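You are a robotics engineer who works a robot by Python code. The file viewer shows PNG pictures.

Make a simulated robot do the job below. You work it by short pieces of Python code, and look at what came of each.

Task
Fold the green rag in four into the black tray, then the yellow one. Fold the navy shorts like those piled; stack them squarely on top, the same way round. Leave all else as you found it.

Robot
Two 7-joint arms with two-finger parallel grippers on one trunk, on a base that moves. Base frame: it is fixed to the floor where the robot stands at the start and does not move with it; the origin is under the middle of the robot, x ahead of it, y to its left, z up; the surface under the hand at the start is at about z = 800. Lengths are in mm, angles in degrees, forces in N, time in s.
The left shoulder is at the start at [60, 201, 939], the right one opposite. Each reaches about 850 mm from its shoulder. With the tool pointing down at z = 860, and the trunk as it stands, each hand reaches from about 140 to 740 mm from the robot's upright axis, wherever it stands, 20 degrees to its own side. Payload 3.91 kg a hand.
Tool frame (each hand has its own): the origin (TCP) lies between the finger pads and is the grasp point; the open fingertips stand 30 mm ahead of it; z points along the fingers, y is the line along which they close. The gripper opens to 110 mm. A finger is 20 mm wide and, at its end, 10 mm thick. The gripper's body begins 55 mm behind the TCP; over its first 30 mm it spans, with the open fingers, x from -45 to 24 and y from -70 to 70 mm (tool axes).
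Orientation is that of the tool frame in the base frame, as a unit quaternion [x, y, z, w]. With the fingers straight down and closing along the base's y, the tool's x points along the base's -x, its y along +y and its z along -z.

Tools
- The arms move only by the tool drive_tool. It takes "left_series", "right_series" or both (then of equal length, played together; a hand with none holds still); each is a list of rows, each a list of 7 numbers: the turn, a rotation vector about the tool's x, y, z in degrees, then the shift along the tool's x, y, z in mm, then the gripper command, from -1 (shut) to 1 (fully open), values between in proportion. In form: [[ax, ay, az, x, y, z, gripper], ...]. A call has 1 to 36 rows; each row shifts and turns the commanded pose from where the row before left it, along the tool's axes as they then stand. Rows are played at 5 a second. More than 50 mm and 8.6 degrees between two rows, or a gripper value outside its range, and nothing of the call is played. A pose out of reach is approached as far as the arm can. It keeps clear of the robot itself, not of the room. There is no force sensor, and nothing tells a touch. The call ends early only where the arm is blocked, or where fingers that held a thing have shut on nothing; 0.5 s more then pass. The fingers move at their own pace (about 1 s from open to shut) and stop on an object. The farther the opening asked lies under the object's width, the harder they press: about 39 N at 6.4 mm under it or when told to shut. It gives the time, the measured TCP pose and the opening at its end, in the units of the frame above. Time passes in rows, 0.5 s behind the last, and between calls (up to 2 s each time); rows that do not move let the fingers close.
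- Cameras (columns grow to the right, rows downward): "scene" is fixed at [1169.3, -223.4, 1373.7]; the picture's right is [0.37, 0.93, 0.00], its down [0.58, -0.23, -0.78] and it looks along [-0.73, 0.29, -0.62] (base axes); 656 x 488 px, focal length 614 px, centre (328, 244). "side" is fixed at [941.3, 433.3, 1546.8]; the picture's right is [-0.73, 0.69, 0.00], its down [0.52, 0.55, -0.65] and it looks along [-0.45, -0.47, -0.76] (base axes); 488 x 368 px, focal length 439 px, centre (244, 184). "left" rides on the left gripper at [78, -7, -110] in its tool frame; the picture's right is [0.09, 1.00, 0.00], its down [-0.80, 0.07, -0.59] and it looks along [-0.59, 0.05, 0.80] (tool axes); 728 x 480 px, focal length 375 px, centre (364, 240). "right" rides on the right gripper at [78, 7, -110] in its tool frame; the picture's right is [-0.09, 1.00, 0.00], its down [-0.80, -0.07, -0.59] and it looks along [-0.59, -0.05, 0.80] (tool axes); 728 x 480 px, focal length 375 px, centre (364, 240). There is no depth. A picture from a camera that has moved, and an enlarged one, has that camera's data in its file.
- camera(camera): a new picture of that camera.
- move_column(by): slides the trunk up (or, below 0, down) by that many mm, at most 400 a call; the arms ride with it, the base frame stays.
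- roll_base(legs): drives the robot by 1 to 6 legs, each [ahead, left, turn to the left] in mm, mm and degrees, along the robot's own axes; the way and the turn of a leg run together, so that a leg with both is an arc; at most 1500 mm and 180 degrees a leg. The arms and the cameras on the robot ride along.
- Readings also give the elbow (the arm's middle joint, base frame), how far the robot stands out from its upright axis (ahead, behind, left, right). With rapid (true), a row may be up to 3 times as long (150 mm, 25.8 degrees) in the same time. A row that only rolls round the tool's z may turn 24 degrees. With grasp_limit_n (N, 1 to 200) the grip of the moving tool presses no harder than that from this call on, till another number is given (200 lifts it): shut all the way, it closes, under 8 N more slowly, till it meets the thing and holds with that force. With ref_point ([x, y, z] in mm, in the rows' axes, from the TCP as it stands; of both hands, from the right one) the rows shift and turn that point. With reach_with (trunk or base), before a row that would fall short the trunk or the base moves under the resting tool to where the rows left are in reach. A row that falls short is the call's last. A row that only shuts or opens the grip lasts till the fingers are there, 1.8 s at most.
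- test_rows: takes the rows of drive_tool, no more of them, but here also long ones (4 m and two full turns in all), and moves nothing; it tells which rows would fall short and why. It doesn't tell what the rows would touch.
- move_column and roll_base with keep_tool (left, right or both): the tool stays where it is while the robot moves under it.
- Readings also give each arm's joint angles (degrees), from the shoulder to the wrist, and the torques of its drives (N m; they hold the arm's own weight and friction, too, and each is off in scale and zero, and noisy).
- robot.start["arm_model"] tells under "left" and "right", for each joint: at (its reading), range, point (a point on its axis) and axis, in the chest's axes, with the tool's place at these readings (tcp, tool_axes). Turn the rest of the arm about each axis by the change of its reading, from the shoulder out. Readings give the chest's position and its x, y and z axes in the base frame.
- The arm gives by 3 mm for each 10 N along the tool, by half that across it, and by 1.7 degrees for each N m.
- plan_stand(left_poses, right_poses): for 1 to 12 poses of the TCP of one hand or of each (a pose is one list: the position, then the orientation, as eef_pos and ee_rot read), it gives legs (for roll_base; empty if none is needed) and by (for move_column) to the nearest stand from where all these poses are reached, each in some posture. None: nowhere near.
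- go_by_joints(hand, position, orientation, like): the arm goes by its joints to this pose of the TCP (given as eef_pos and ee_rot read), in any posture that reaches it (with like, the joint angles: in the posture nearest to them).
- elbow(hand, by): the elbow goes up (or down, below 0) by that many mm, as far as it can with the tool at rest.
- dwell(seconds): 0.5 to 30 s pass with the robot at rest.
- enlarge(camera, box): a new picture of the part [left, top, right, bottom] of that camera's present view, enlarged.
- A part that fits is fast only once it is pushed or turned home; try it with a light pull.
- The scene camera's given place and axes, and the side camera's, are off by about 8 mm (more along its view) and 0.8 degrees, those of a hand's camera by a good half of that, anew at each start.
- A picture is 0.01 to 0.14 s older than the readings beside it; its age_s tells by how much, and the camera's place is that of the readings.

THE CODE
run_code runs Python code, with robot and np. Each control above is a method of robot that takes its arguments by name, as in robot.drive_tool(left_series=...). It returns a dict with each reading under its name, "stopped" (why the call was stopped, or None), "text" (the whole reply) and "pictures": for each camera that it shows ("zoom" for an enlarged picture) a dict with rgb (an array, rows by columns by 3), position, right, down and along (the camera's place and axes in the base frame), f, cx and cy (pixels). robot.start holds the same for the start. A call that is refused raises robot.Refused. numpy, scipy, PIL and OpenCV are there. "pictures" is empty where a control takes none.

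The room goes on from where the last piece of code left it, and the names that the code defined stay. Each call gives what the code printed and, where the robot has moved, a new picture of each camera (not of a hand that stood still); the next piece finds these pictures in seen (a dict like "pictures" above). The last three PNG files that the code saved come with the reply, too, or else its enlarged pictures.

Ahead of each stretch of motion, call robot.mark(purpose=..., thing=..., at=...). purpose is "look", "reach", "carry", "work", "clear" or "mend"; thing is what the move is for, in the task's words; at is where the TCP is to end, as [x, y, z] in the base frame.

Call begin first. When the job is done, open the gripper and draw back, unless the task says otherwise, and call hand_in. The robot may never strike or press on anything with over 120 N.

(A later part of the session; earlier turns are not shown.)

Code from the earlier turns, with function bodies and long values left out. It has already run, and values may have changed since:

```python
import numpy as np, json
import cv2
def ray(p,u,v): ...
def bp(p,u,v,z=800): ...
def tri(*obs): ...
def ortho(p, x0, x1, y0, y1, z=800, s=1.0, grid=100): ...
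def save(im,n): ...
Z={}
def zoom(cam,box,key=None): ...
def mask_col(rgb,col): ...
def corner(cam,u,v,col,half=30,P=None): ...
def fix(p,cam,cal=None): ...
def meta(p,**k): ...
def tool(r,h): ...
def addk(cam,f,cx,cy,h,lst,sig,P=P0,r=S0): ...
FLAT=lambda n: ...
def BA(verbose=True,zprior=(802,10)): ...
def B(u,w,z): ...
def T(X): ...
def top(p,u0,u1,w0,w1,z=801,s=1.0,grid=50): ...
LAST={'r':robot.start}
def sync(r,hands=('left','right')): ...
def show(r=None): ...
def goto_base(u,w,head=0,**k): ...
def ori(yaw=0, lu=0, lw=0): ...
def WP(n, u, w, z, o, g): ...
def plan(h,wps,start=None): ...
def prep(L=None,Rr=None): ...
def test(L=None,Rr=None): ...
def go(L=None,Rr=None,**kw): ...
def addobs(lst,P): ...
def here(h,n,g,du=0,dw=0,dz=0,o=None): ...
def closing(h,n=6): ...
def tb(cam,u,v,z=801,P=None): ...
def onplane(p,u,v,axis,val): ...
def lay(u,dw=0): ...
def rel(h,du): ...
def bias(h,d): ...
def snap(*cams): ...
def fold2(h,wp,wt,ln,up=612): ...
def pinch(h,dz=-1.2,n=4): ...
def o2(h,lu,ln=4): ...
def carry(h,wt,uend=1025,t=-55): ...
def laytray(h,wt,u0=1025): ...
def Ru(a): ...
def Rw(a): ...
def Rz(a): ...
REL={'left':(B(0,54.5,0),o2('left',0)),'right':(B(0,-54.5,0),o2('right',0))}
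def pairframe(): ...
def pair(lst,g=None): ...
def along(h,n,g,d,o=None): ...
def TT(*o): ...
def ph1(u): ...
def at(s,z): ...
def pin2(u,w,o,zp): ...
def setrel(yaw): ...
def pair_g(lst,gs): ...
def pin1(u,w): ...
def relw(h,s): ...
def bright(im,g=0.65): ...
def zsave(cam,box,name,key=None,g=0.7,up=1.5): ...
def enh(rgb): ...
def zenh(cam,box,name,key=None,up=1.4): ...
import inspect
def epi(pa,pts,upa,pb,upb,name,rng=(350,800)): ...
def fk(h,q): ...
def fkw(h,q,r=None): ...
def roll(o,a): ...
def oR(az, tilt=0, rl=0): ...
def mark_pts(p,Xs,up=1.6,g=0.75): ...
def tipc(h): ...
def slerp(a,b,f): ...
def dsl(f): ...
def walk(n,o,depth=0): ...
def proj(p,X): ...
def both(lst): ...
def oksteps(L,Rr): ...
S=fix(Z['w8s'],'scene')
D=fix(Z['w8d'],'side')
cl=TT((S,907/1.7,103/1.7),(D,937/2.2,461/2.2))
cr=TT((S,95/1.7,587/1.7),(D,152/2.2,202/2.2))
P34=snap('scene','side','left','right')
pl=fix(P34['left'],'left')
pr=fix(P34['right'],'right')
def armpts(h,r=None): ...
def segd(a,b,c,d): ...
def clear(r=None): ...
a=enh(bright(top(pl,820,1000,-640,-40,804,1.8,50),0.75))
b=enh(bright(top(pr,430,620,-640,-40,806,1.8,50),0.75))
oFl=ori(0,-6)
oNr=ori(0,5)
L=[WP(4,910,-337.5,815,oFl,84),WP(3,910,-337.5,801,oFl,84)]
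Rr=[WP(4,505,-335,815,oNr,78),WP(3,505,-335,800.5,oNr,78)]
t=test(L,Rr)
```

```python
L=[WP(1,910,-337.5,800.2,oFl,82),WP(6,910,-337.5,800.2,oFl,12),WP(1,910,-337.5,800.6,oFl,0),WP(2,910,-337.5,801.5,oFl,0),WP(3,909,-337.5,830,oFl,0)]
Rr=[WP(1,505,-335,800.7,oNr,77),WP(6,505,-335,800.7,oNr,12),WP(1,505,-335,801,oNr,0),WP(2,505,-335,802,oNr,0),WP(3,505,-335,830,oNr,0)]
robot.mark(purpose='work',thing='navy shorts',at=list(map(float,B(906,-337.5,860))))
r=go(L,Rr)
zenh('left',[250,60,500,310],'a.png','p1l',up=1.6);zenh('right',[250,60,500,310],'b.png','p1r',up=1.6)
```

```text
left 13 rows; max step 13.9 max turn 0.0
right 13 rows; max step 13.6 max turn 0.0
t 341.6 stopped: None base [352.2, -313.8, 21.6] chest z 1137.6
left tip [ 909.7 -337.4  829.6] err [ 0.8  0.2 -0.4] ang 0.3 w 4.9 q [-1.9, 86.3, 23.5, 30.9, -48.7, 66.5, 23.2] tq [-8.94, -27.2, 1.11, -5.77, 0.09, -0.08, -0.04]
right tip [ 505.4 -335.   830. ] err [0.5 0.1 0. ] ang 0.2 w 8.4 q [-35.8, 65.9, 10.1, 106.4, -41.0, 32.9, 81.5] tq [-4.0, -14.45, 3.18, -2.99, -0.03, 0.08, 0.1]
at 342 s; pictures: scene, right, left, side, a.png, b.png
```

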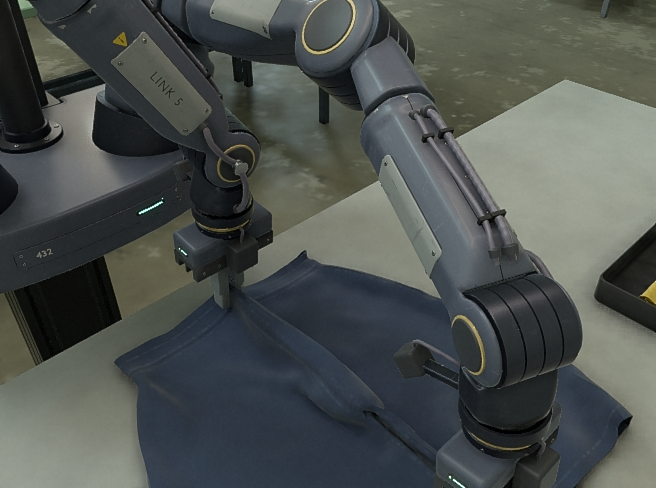

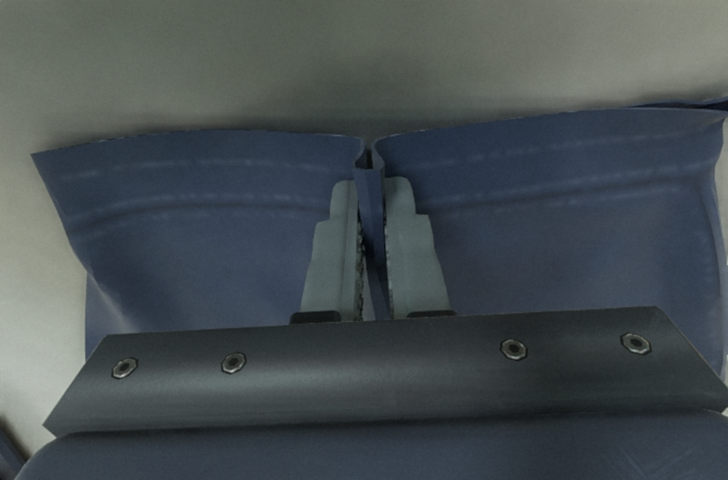

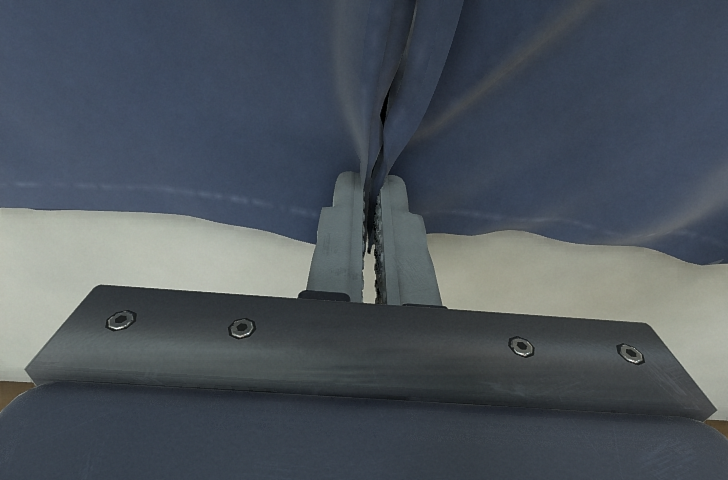

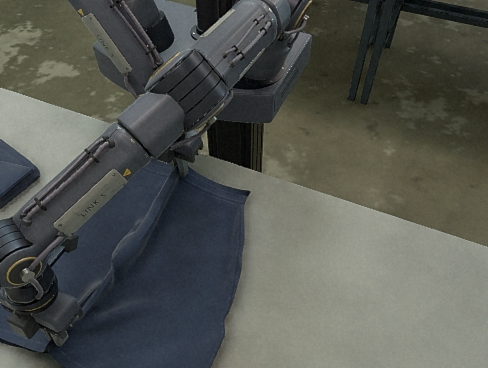

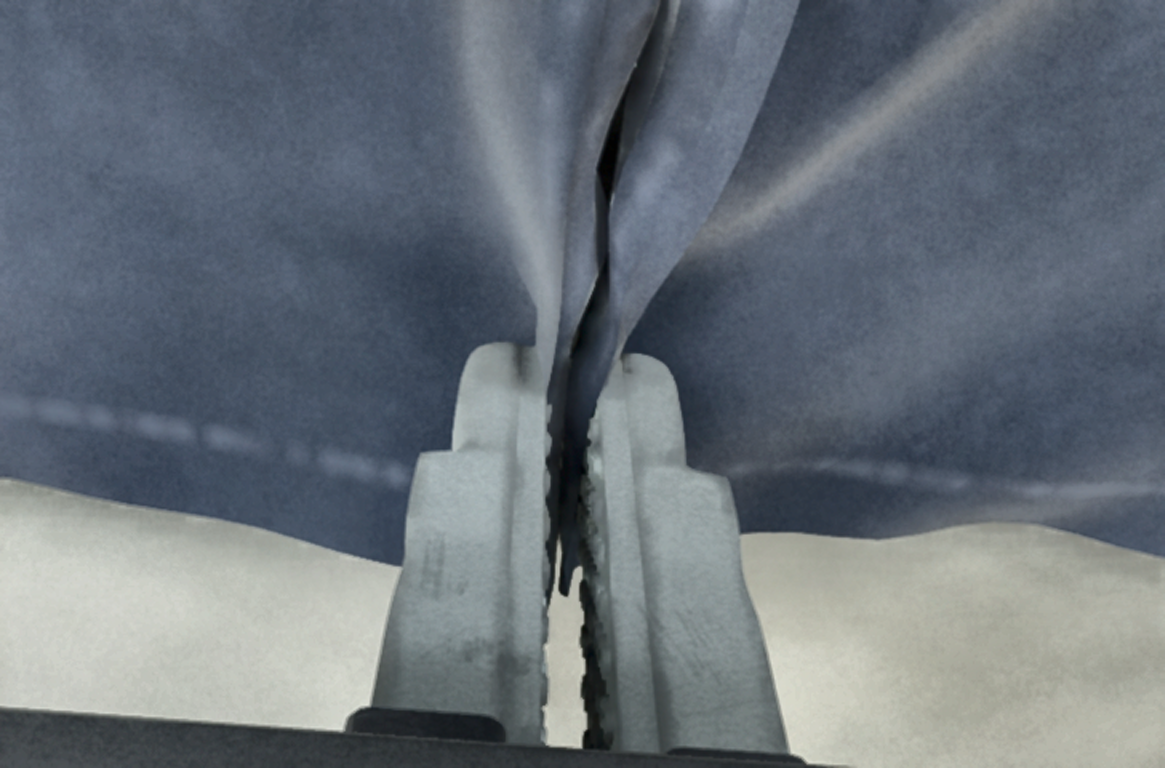

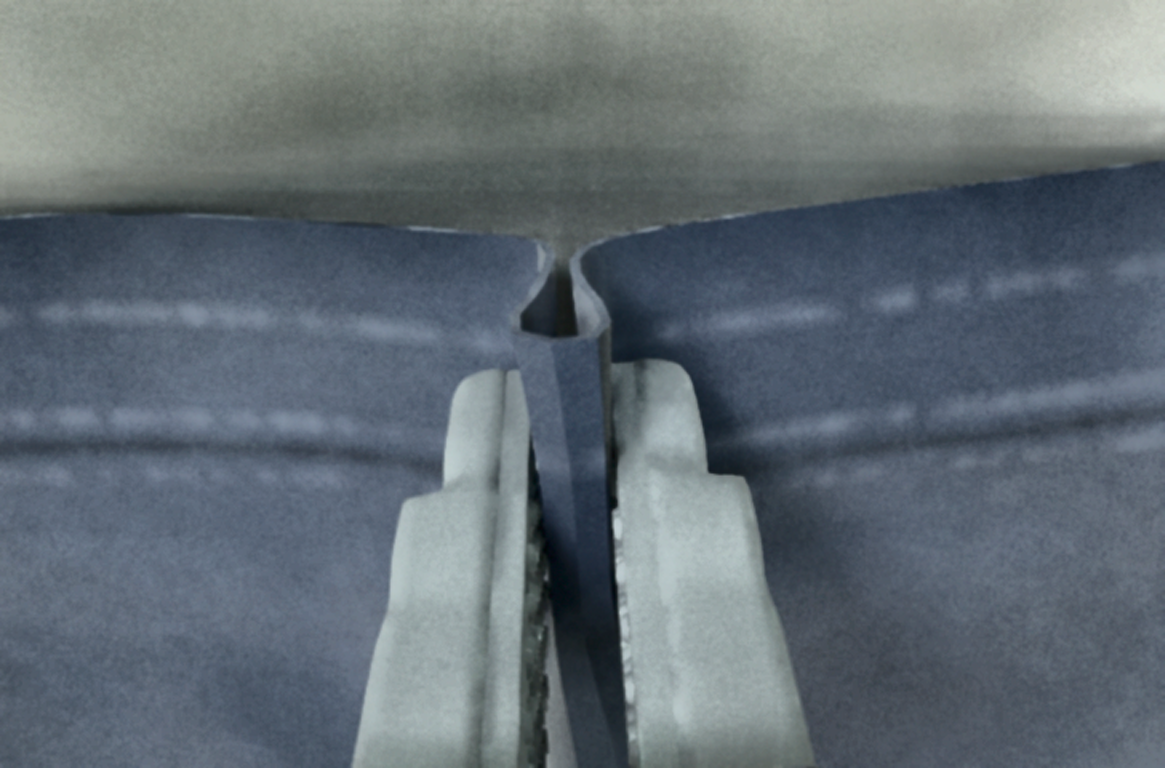

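```python
zenh('right',[330,115,410,185],'a.png','p1r',up=1.6)
p=zoom('right',[200,90,560,200]);save(cv2.resize(enh(bright(p['rgb'],0.6)),None,fx=1.7,fy=1.7,interpolation=cv2.INTER_CUBIC),'b.png')
zenh('scene',[170,250,300,350],'c.png','p1s',up=1.6)
```

```text
at 342 s; pictures: a.png, b.png, c.png
```

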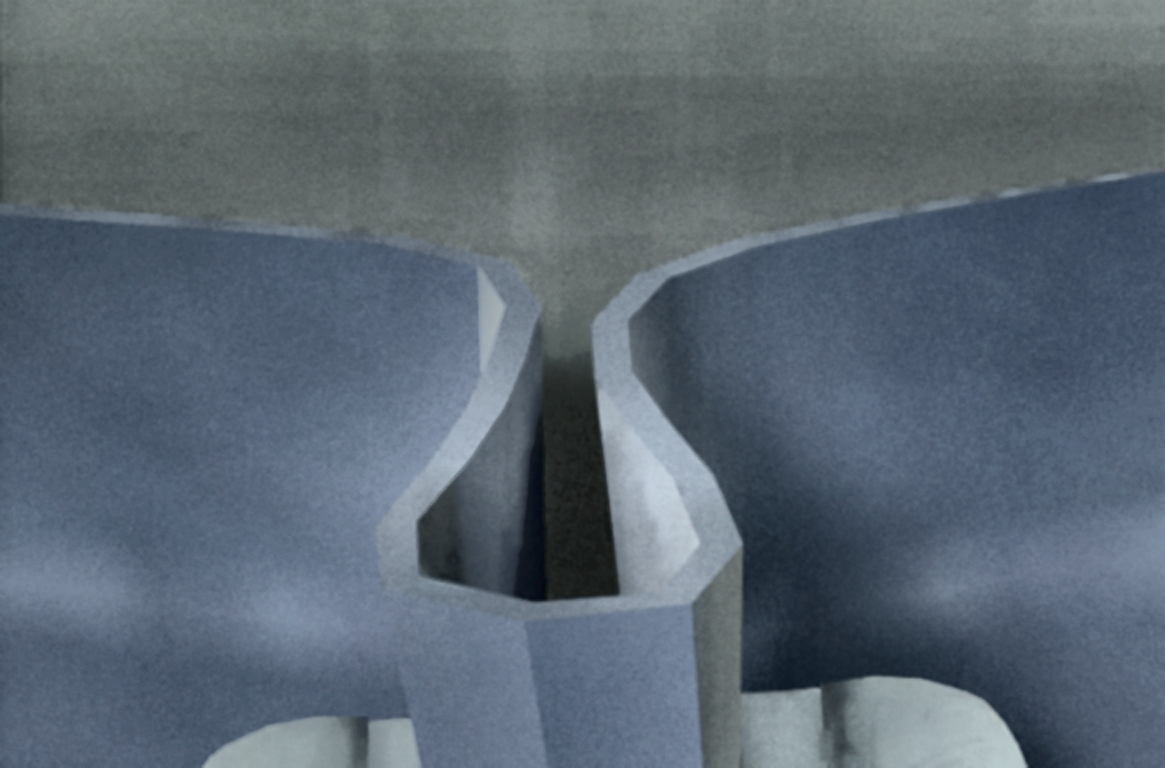

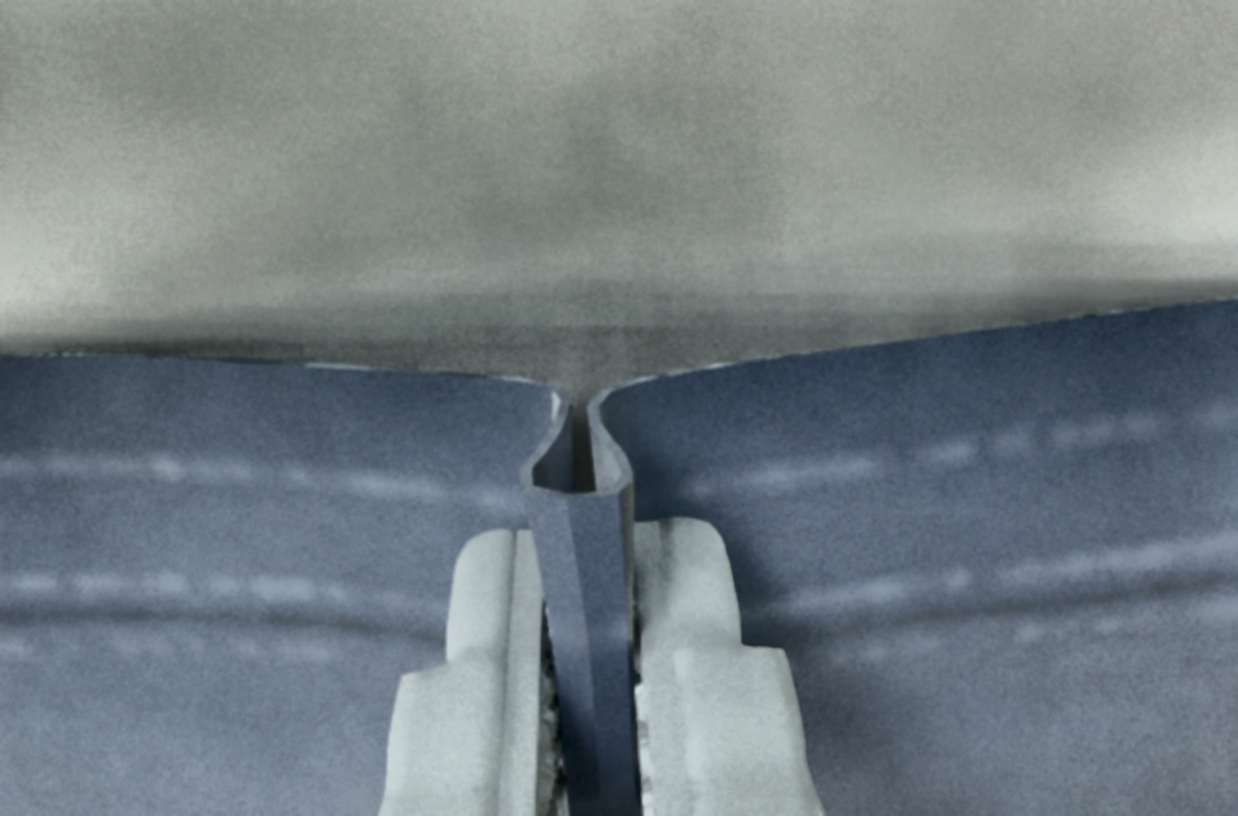

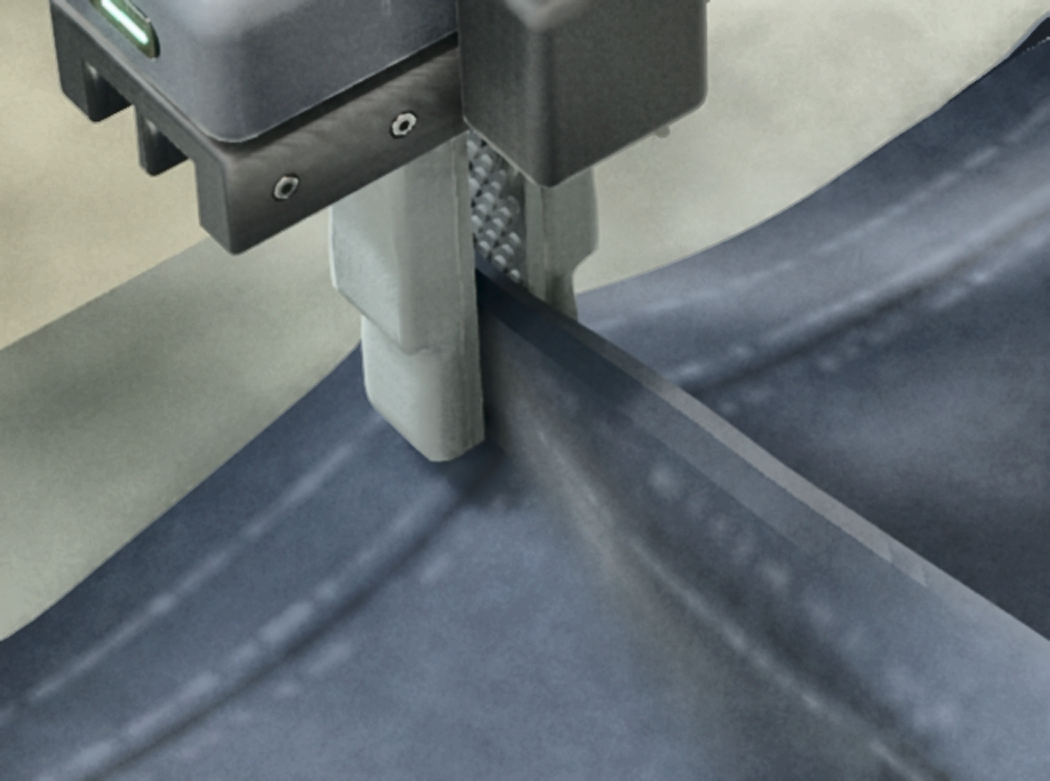

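```python
p=fix(Z['p1r'],'right')
for u,v in [(570,250),(570,360),(580,595)]: print(onplane(p,u/1.6,v/1.6,2,801),onplane(p,u/1.6,v/1.6,2,830))
print(Z['p1r']['rgb'][int(500/1.6),int(570/1.6)-4:int(570/1.6)+20:4],Z['p1r']['rgb'][int(560/1.6),int(530/1.6)])
```

```text
[ 487.7 -335.2  801. ] [ 479.3 -334.4  830. ]
[ 492.4 -335.6  801. ] [ 483.1 -334.7  830. ]
[ 502.9 -335.9  801. ] [ 491.9 -335.   830. ]
[[20 23 23]
 [19 20 21]
 [22 24 24]
 [23 25 24]
 [21 23 23]
 [20 25 23]] [10 14 21]
at 342 s; pictures: none, as the robot has not moved
```

```python
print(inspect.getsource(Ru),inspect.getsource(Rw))
bias('left',(2.5,0,0)) if False else None
c=setrel(0);print(c,{h:T(REL[h][0]).round(1) for h in REL})
L,Rr=pair([(3,(707,-336,895),Rz(4)),(4,(697,-340,990),Rz(20))])
t=test(L,Rr)
if 'every row is in reach' in t['text'] and oksteps(L,Rr):
    robot.mark(purpose='work',thing='navy shorts',at=list(map(float,B(887,-272,1020))))
    r=go(L,Rr);clear()
    zenh('right',[230,0,510,240],'a.png','p2r',up=1.6)
```

```text
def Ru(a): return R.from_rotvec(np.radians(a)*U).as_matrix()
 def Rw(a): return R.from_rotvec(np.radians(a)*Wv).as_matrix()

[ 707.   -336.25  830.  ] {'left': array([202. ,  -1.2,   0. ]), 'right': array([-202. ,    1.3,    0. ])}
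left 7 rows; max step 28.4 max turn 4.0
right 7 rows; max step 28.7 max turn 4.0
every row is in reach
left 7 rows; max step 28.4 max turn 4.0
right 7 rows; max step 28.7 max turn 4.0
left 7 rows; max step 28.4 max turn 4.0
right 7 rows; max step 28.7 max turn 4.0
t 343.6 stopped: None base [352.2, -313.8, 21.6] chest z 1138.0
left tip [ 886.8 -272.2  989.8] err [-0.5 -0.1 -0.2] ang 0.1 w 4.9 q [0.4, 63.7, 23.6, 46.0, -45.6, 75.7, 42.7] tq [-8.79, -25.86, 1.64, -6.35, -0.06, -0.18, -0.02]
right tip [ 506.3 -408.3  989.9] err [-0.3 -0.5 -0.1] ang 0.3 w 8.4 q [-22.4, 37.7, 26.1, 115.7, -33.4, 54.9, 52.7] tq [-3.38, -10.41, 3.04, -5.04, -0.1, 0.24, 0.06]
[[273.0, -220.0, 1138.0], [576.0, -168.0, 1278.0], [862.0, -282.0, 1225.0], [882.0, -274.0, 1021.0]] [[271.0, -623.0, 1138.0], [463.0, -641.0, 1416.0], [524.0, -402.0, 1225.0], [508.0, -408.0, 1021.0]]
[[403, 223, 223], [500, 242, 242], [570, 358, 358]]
at 344 s; pictures: scene, right, left, side, a.png
```

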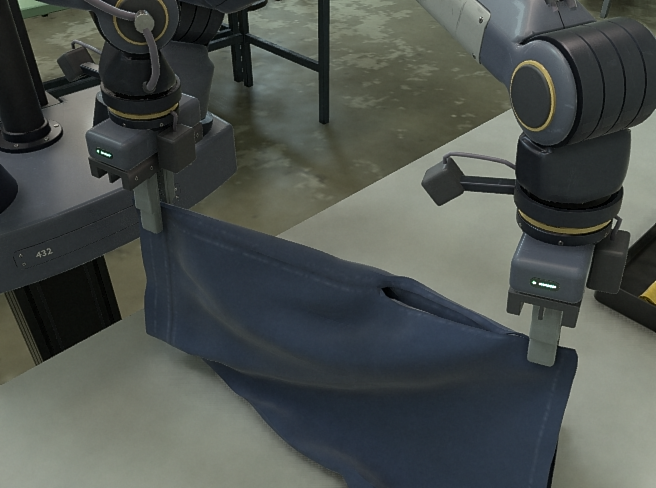

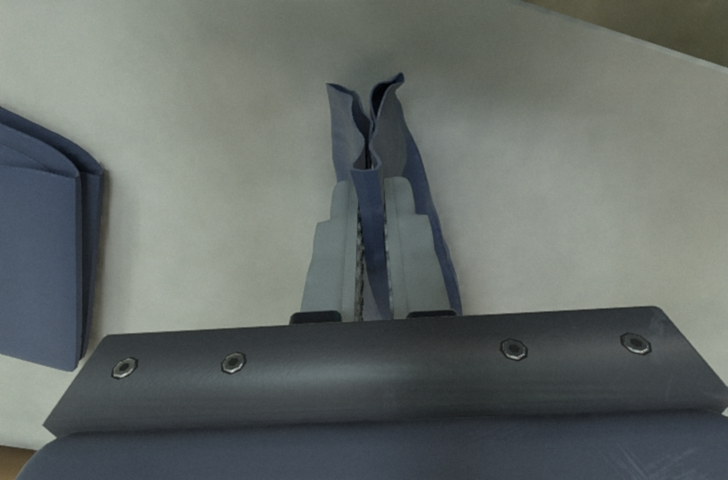

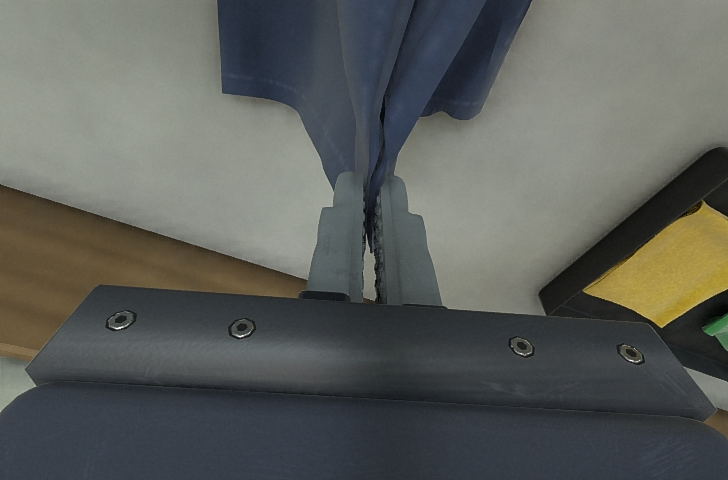

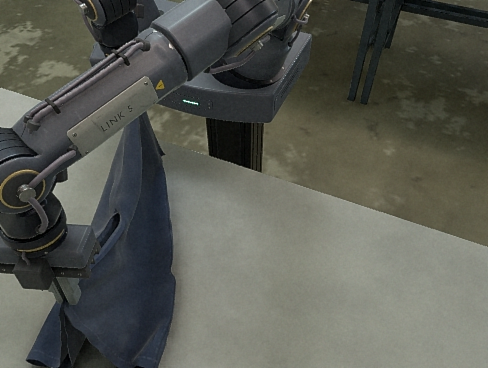

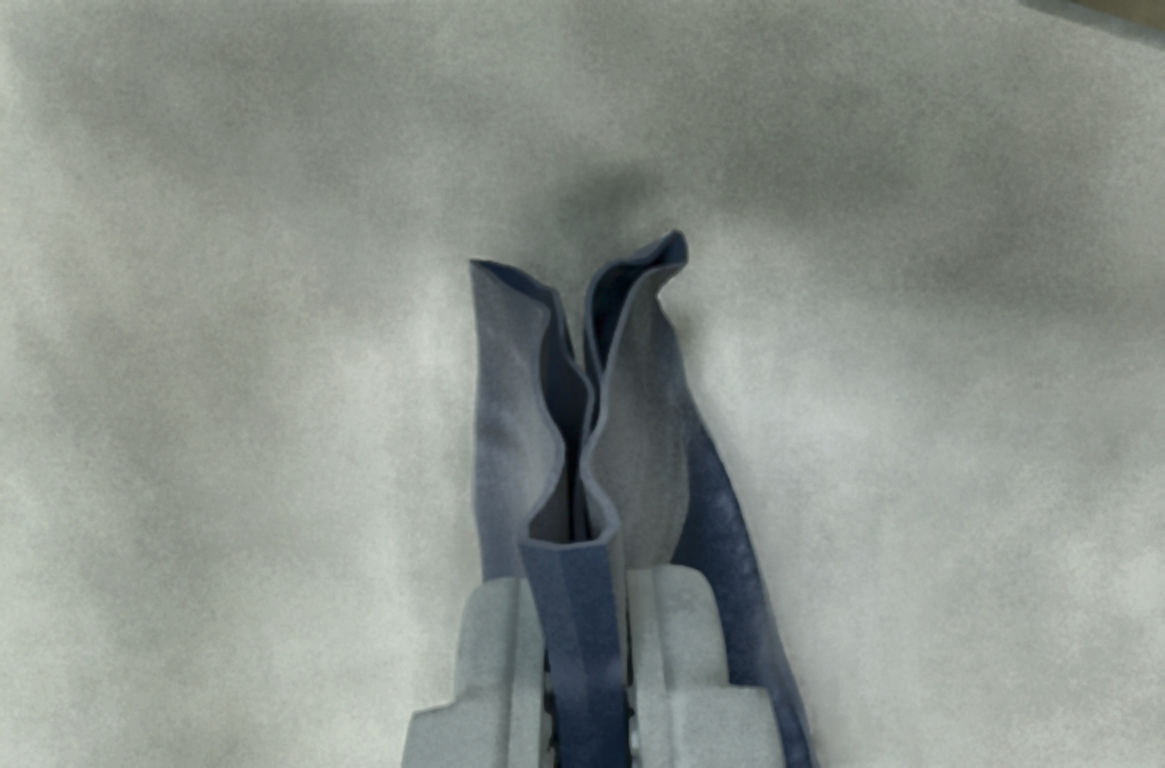

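```python
wc2=-345
lst=[(3,(675,-343,1060),Rz(40)),(3,(620,wc2,1080),Rz(62)),(3,(540,wc2,1080),Rz(81)),(3,(488,wc2,1072),Rw(3)@Rz(90)),
     (2,(520,wc2,1040),Rw(7)@Rz(90)),(4,(625,wc2,940),Rw(15)@Rz(90)),(4,(725,wc2,856),Rw(22)@Rz(90)),(4,(785,wc2,812),Rw(24)@Rz(90))]
L,Rr=pair(lst)
t=test(L,Rr)
if 'every row is in reach' in t['text'] and oksteps(L,Rr):
    robot.mark(purpose='work',thing='navy shorts',at=list(map(float,B(797,wc2-200,840))))
    r=go(L,Rr);clear()
```

```text
left 26 rows; max step 50.3 max turn 7.3
right 26 rows; max step 40.1 max turn 7.3
every row is in reach
left 26 rows; max step 50.3 max turn 7.3
right 26 rows; max step 40.1 max turn 7.3
at 345 s; pictures: scene, side
```

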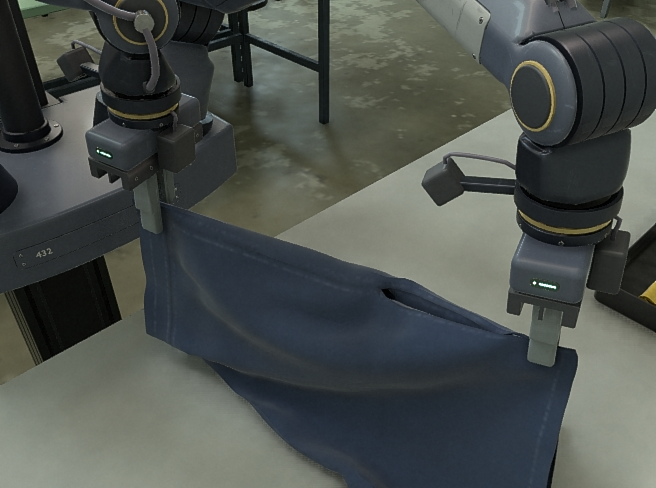

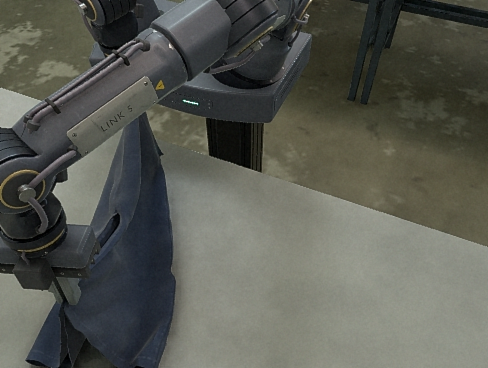

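```python
lst=[(3,(675,-343,1060),Rz(40)),(3,(625,wc2,1080),Rz(60)),(4,(535,wc2,1080),Rz(83)),(3,(488,wc2,1072),Rw(3)@Rz(90)),
     (2,(520,wc2,1040),Rw(7)@Rz(90)),(4,(625,wc2,940),Rw(15)@Rz(90)),(4,(725,wc2,856),Rw(22)@Rz(90)),(4,(785,wc2,812),Rw(24)@Rz(90))]
L,Rr=pair(lst)
t=test(L,Rr)
if 'every row is in reach' in t['text'] and oksteps(L,Rr):
    robot.mark(purpose='work',thing='navy shorts',at=list(map(float,B(797,wc2-200,840))))
    r=go(L,Rr);clear()
```

```text
left 27 rows; max step 43.4 max turn 6.7
right 27 rows; max step 40.1 max turn 6.7
every row is in reach
left 27 rows; max step 43.4 max turn 6.7
right 27 rows; max step 40.1 max turn 6.7
left 27 rows; max step 43.4 max turn 6.7
right 27 rows; max step 40.1 max turn 6.7
t 350.9 stopped: None base [352.2, -313.8, 21.6] chest z 1138.0
left tip [ 786.1 -142.7  812.2] err [-0.   0.3  0.7] ang 0.1 w 4.9 q [11.1, 81.0, 9.4, 35.7, -36.7, 88.1, 95.0] tq [-8.95, -25.97, 0.52, -5.69, 0.1, 0.45, 0.04]
right tip [ 783.9 -547.2  812.6] err [ 0.  -0.2  0.1] ang 0.3 w 5.1 q [0.9, 87.6, 21.5, 33.7, -42.0, 91.1, -70.0] tq [-6.37, -19.71, 2.54, -4.91, -0.17, 0.4, 0.03]
[[273.0, -220.0, 1138.0], [601.0, -142.0, 1165.0], [880.0, -168.0, 1027.0], [797.0, -146.0, 841.0]] [[272.0, -623.0, 1138.0], [610.0, -634.0, 1149.0], [877.0, -527.0, 1028.0], [795.0, -545.0, 841.0]]
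[[403, 467, 493], [489, 360, 360], [552, 360, 360]]
at 351 s; pictures: scene, right, left, side
```

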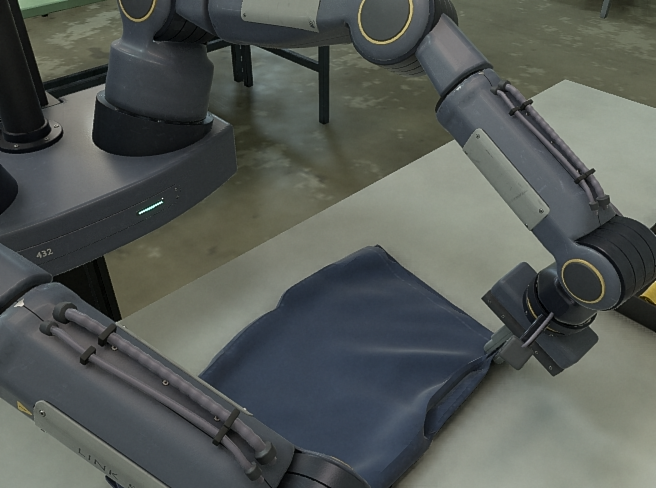

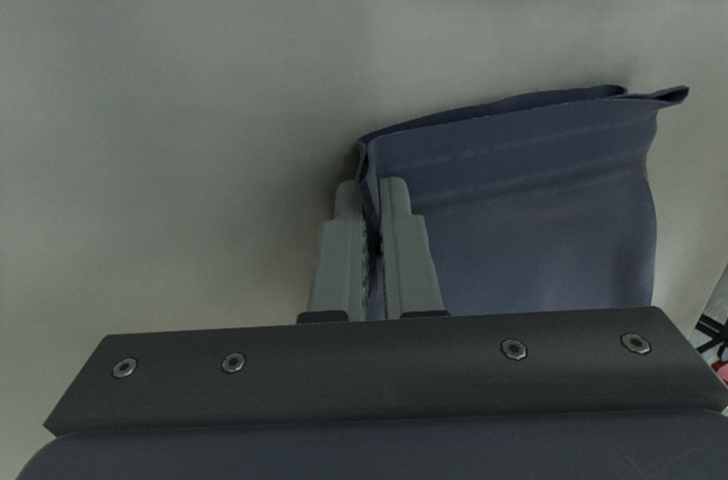

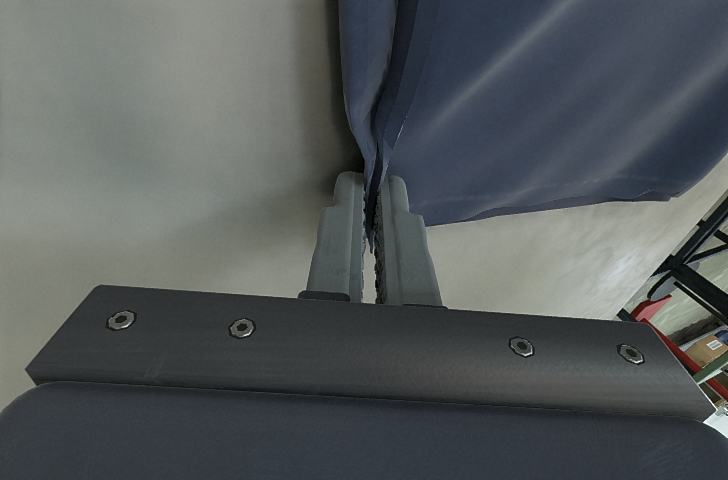

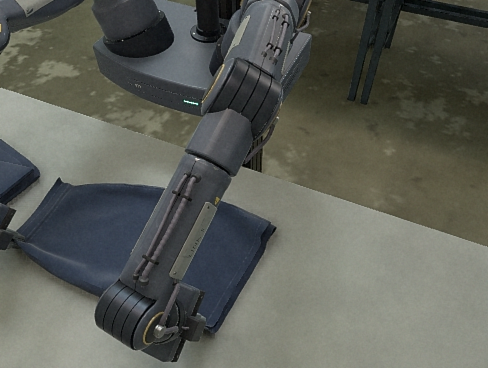

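```python
P35=snap('scene','side','left','right')
zenh('right',[340,40,710,230],'a.png','p3r',up=1.7)
zenh('side',[0,160,290,350],'b.png','p3d',up=2.4)
zenh('scene',[190,230,520,480],'c.png','p3s',up=1.7)
```

```text
at 351 s; pictures: a.png, b.png, c.png
```

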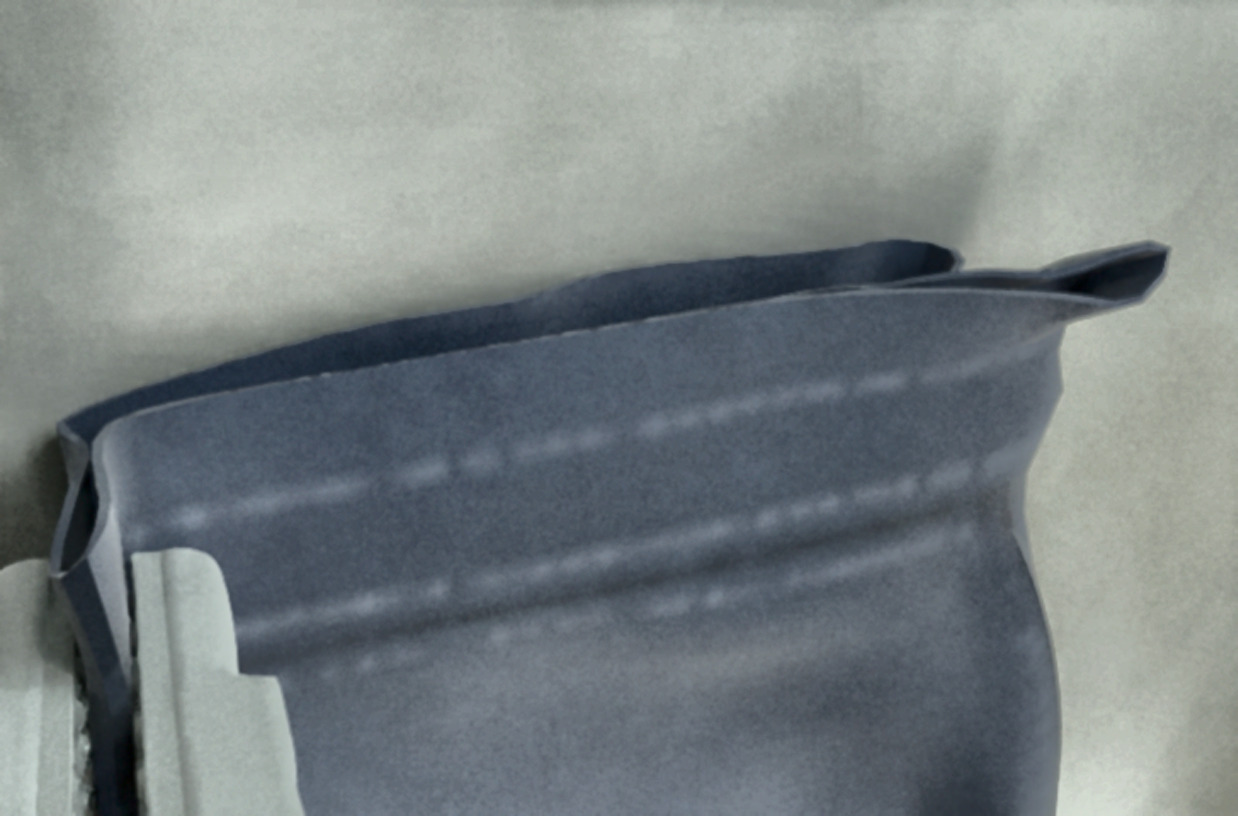

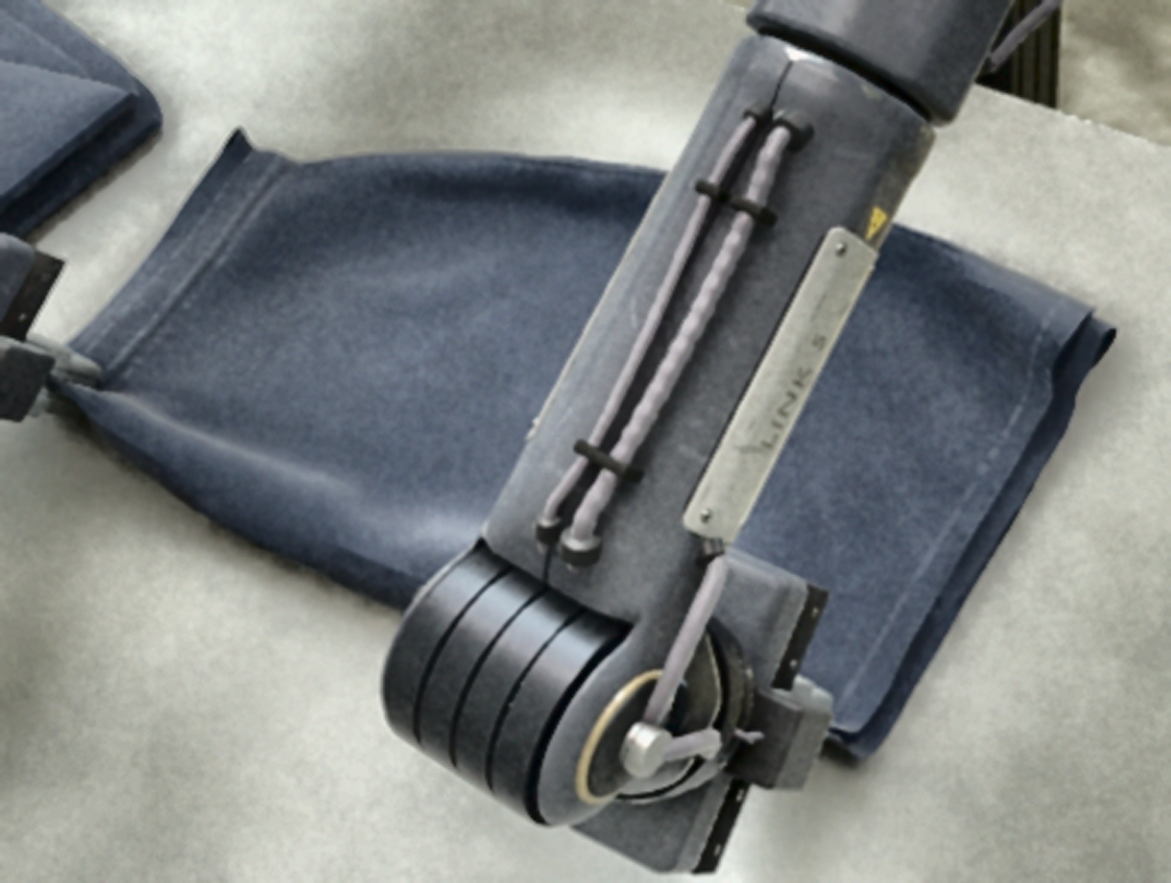

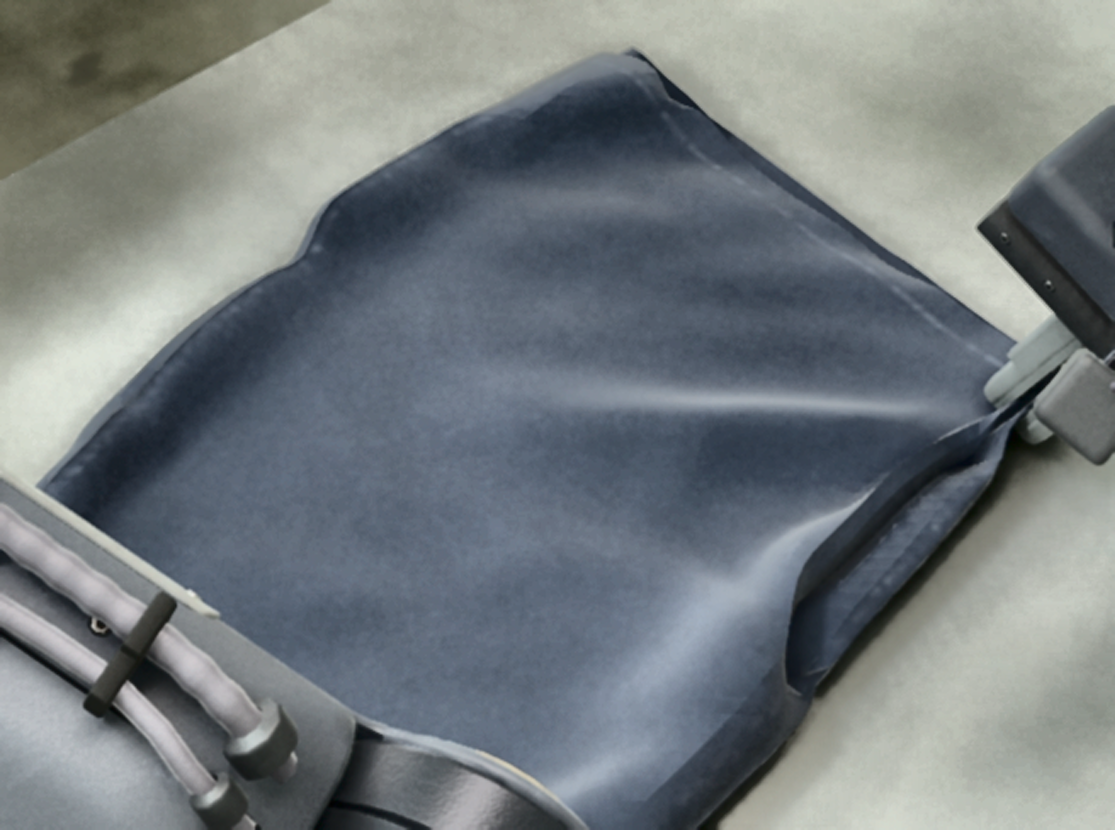

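```python
lst=[(2,(786,wc2,812.5),Rw(21)@Rz(90)),(2,(803,wc2,810),Rw(10)@Rz(90)),(2,(830,wc2,810),Rw(4)@Rz(90)),(2,(836,wc2,848),Rw(2)@Rz(90))]
L,Rr=pair_g(lst,[24,26,26,36])
L+=[WP(3,825,-150,905,ori(70,0),55)];Rr+=[WP(3,800,-535,905,ori(70,0),55)]
t=test(L,Rr)
if 'every row is in reach' in t['text'] and oksteps(L,Rr):
    robot.mark(purpose='clear',thing='navy shorts',at=list(map(float,B(800,-535,935))))
    r=go(L,Rr)
    P36=snap('scene','side','left','right')
    save(np.vstack([enh(bright(top(fix(P36[c],c),480,900,-680,-40,810,1.6,50),0.75)) for c in('side','scene')]),'a.png')
    save(np.vstack([enh(bright(top(fix(P36[c],c),480,900,-680,-40,810,1.6,50),0.75)) for c in('left','right')]),'b.png')
```

```text
left 11 rows; max step 26.2 max turn 7.0
right 11 rows; max step 26.2 max turn 6.9
every row is in reach
left 11 rows; max step 26.2 max turn 7.0
right 11 rows; max step 26.2 max turn 6.9
left 11 rows; max step 26.2 max turn 7.0
right 11 rows; max step 26.2 max turn 6.9
t 353.6 stopped: None base [352.2, -313.8, 21.6] chest z 1138.5
left tip [ 824.9 -149.9  905.4] err [-0.1 -0.   0.4] ang 0.3 w 55.5 q [15.4, 58.2, 17.6, 63.0, -39.9, 63.8, 83.2] tq [-7.97, -23.76, 1.47, -5.39, 0.19, -0.13, 0.03]
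right tip [ 800.3 -535.6  904. ] err [ 0.3 -0.7 -1. ] ang 0.4 w 55.1 q [2.3, 61.6, 20.9, 69.7, -44.1, 62.1, -35.9] tq [-5.43, -17.81, 4.58, -5.03, -0.16, 0.02, 0.04]
at 354 s; pictures: scene, right, left, side, a.png, b.png
```

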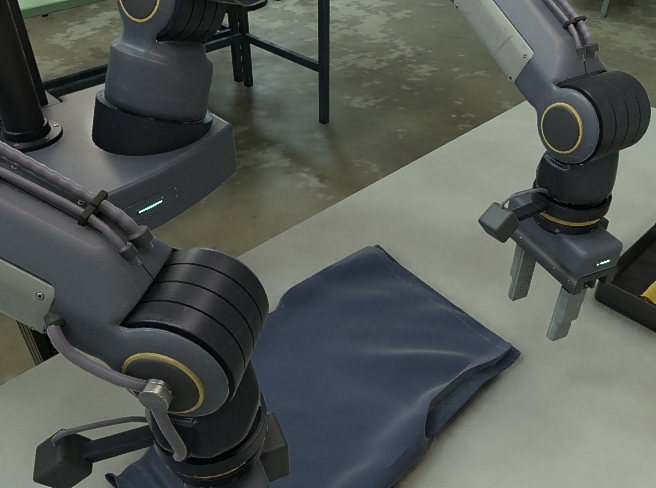

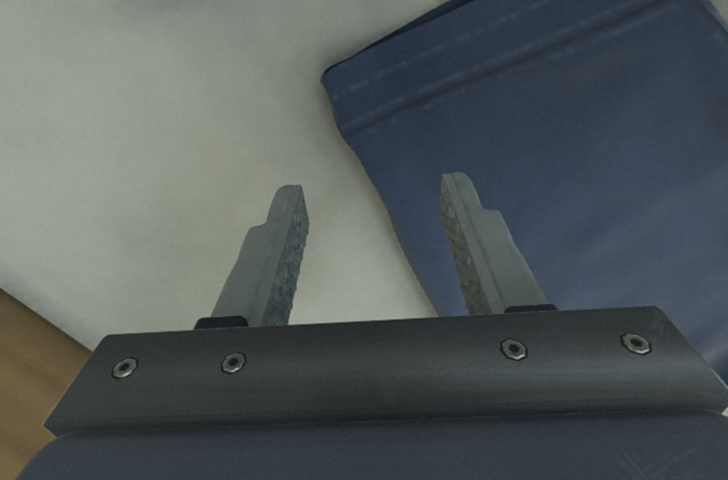

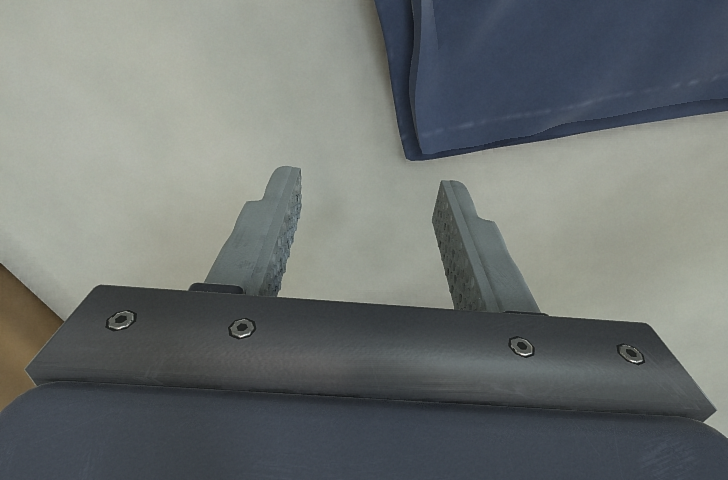

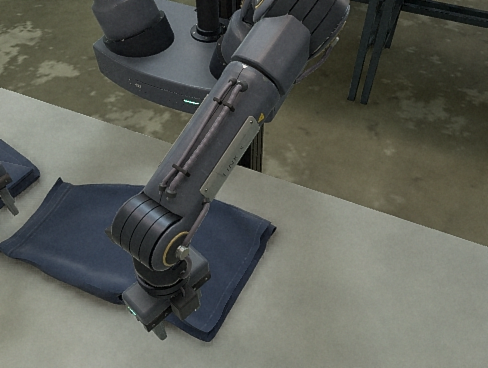

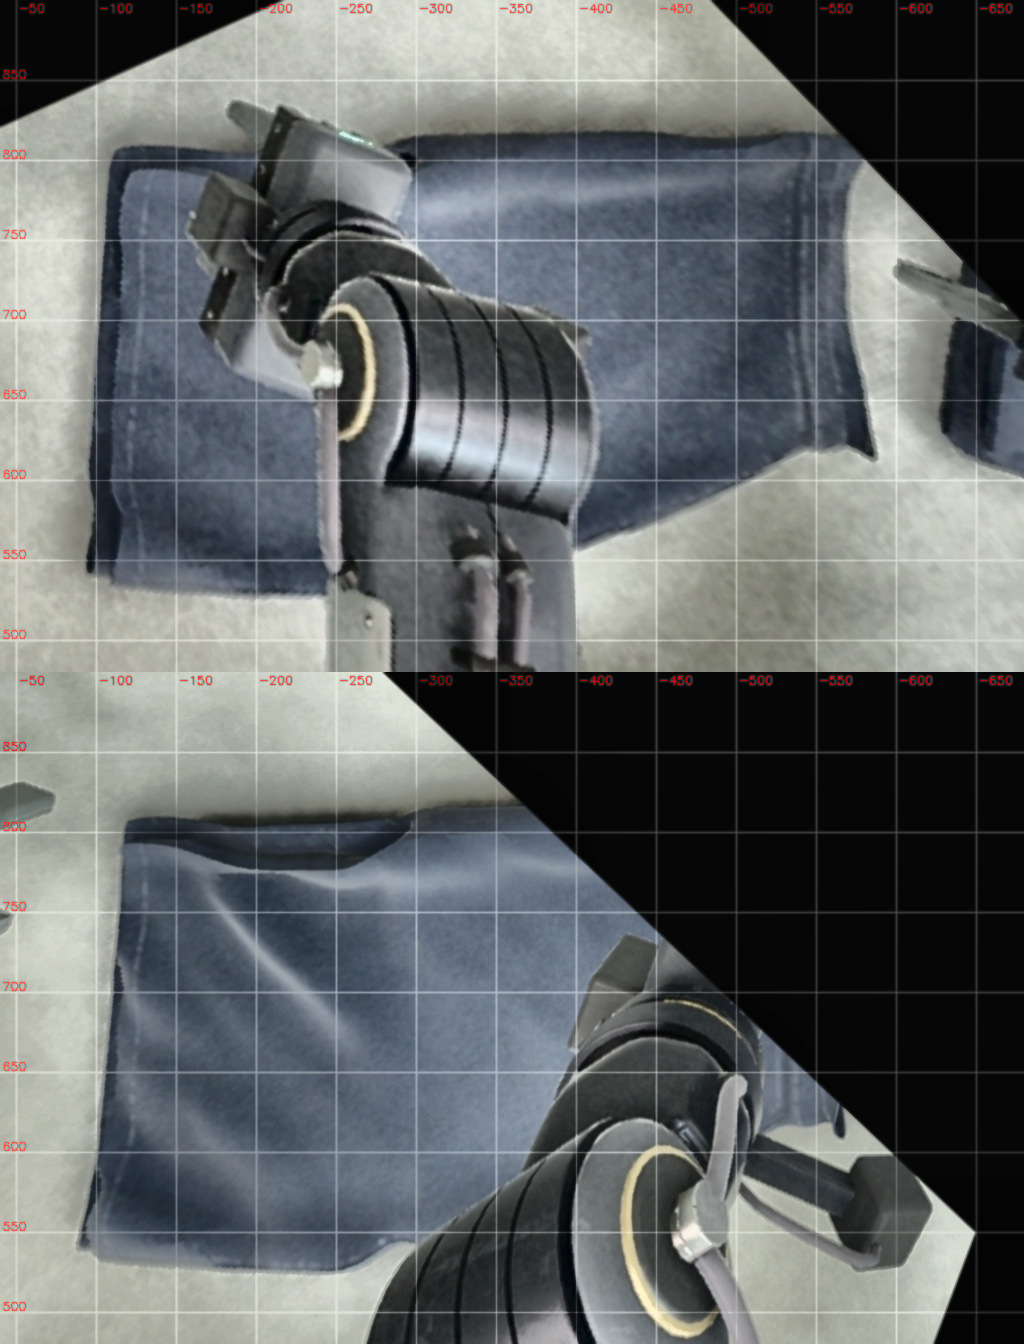

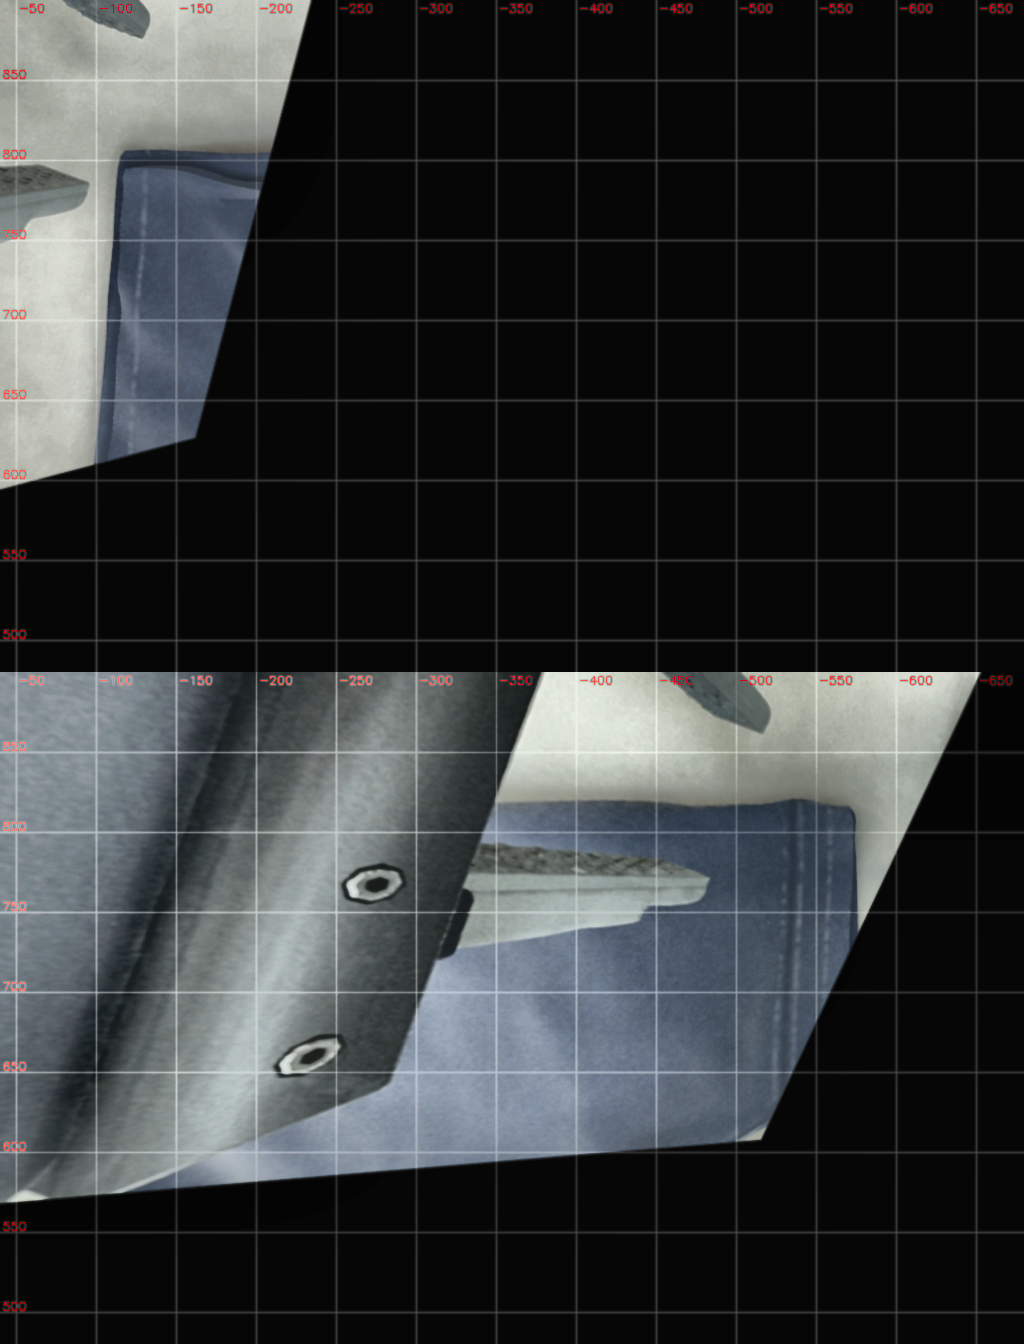

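```python
oFl=ori(0,4);oNr=ori(0,-4);wx=-304
L=[WP(5,790,-225,905,ori(34,2),80),WP(5,764,wx,868,oFl,100),WP(3,764,wx,818,oFl,100),WP(3,764,wx,803.2,oFl,100)]
Rr=[WP(5,645,-450,905,ori(34,-2),80),WP(5,580,wx-2,868,oNr,100),WP(3,580,wx,818,oNr,100),WP(3,580,wx,803.2,oNr,100)]
t=test(L,Rr)
if 'every row is in reach' in t['text'] and oksteps(L,Rr):
    robot.mark(purpose='reach',thing='navy shorts',at=list(map(float,B(766,wx,833))))
    r=go(L,Rr);clear()
```

```text
left 16 rows; max step 22.6 max turn 7.2
right 16 rows; max step 41.5 max turn 7.2
every row is in reach
left 16 rows; max step 22.6 max turn 7.2
right 16 rows; max step 41.5 max turn 7.2
left 16 rows; max step 22.6 max turn 7.2
right 16 rows; max step 41.5 max turn 7.2
t 357.1 stopped: None base [352.2, -313.8, 21.6] chest z 1138.6
left tip [ 764.6 -303.   805.1] err [0.6 1.  1.9] ang 0.2 w 100.3 q [9.4, 71.5, 24.9, 72.8, -54.6, 57.5, 39.9] tq [-7.09, -20.55, 1.79, -3.56, 0.1, 0.17, -0.03]
right tip [ 580.7 -303.7  805.1] err [0.8 0.2 1.9] ang 0.3 w 100.1 q [-42.5, 72.4, -0.2, 94.4, -37.1, 29.0, 76.7] tq [-3.18, -14.04, 1.84, -3.96, -0.21, -0.12, 0.05]
[[272.0, -219.0, 1139.0], [589.0, -135.0, 1222.0], [780.0, -303.0, 1041.0], [766.0, -303.0, 836.0]] [[271.0, -622.0, 1139.0], [509.0, -454.0, 1309.0], [563.0, -305.0, 1040.0], [577.0, -304.0, 836.0]]
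[[313, 210, 224], [333, 173, 173], [410, 216, 189]]
at 357 s; pictures: scene, right, left, side
```

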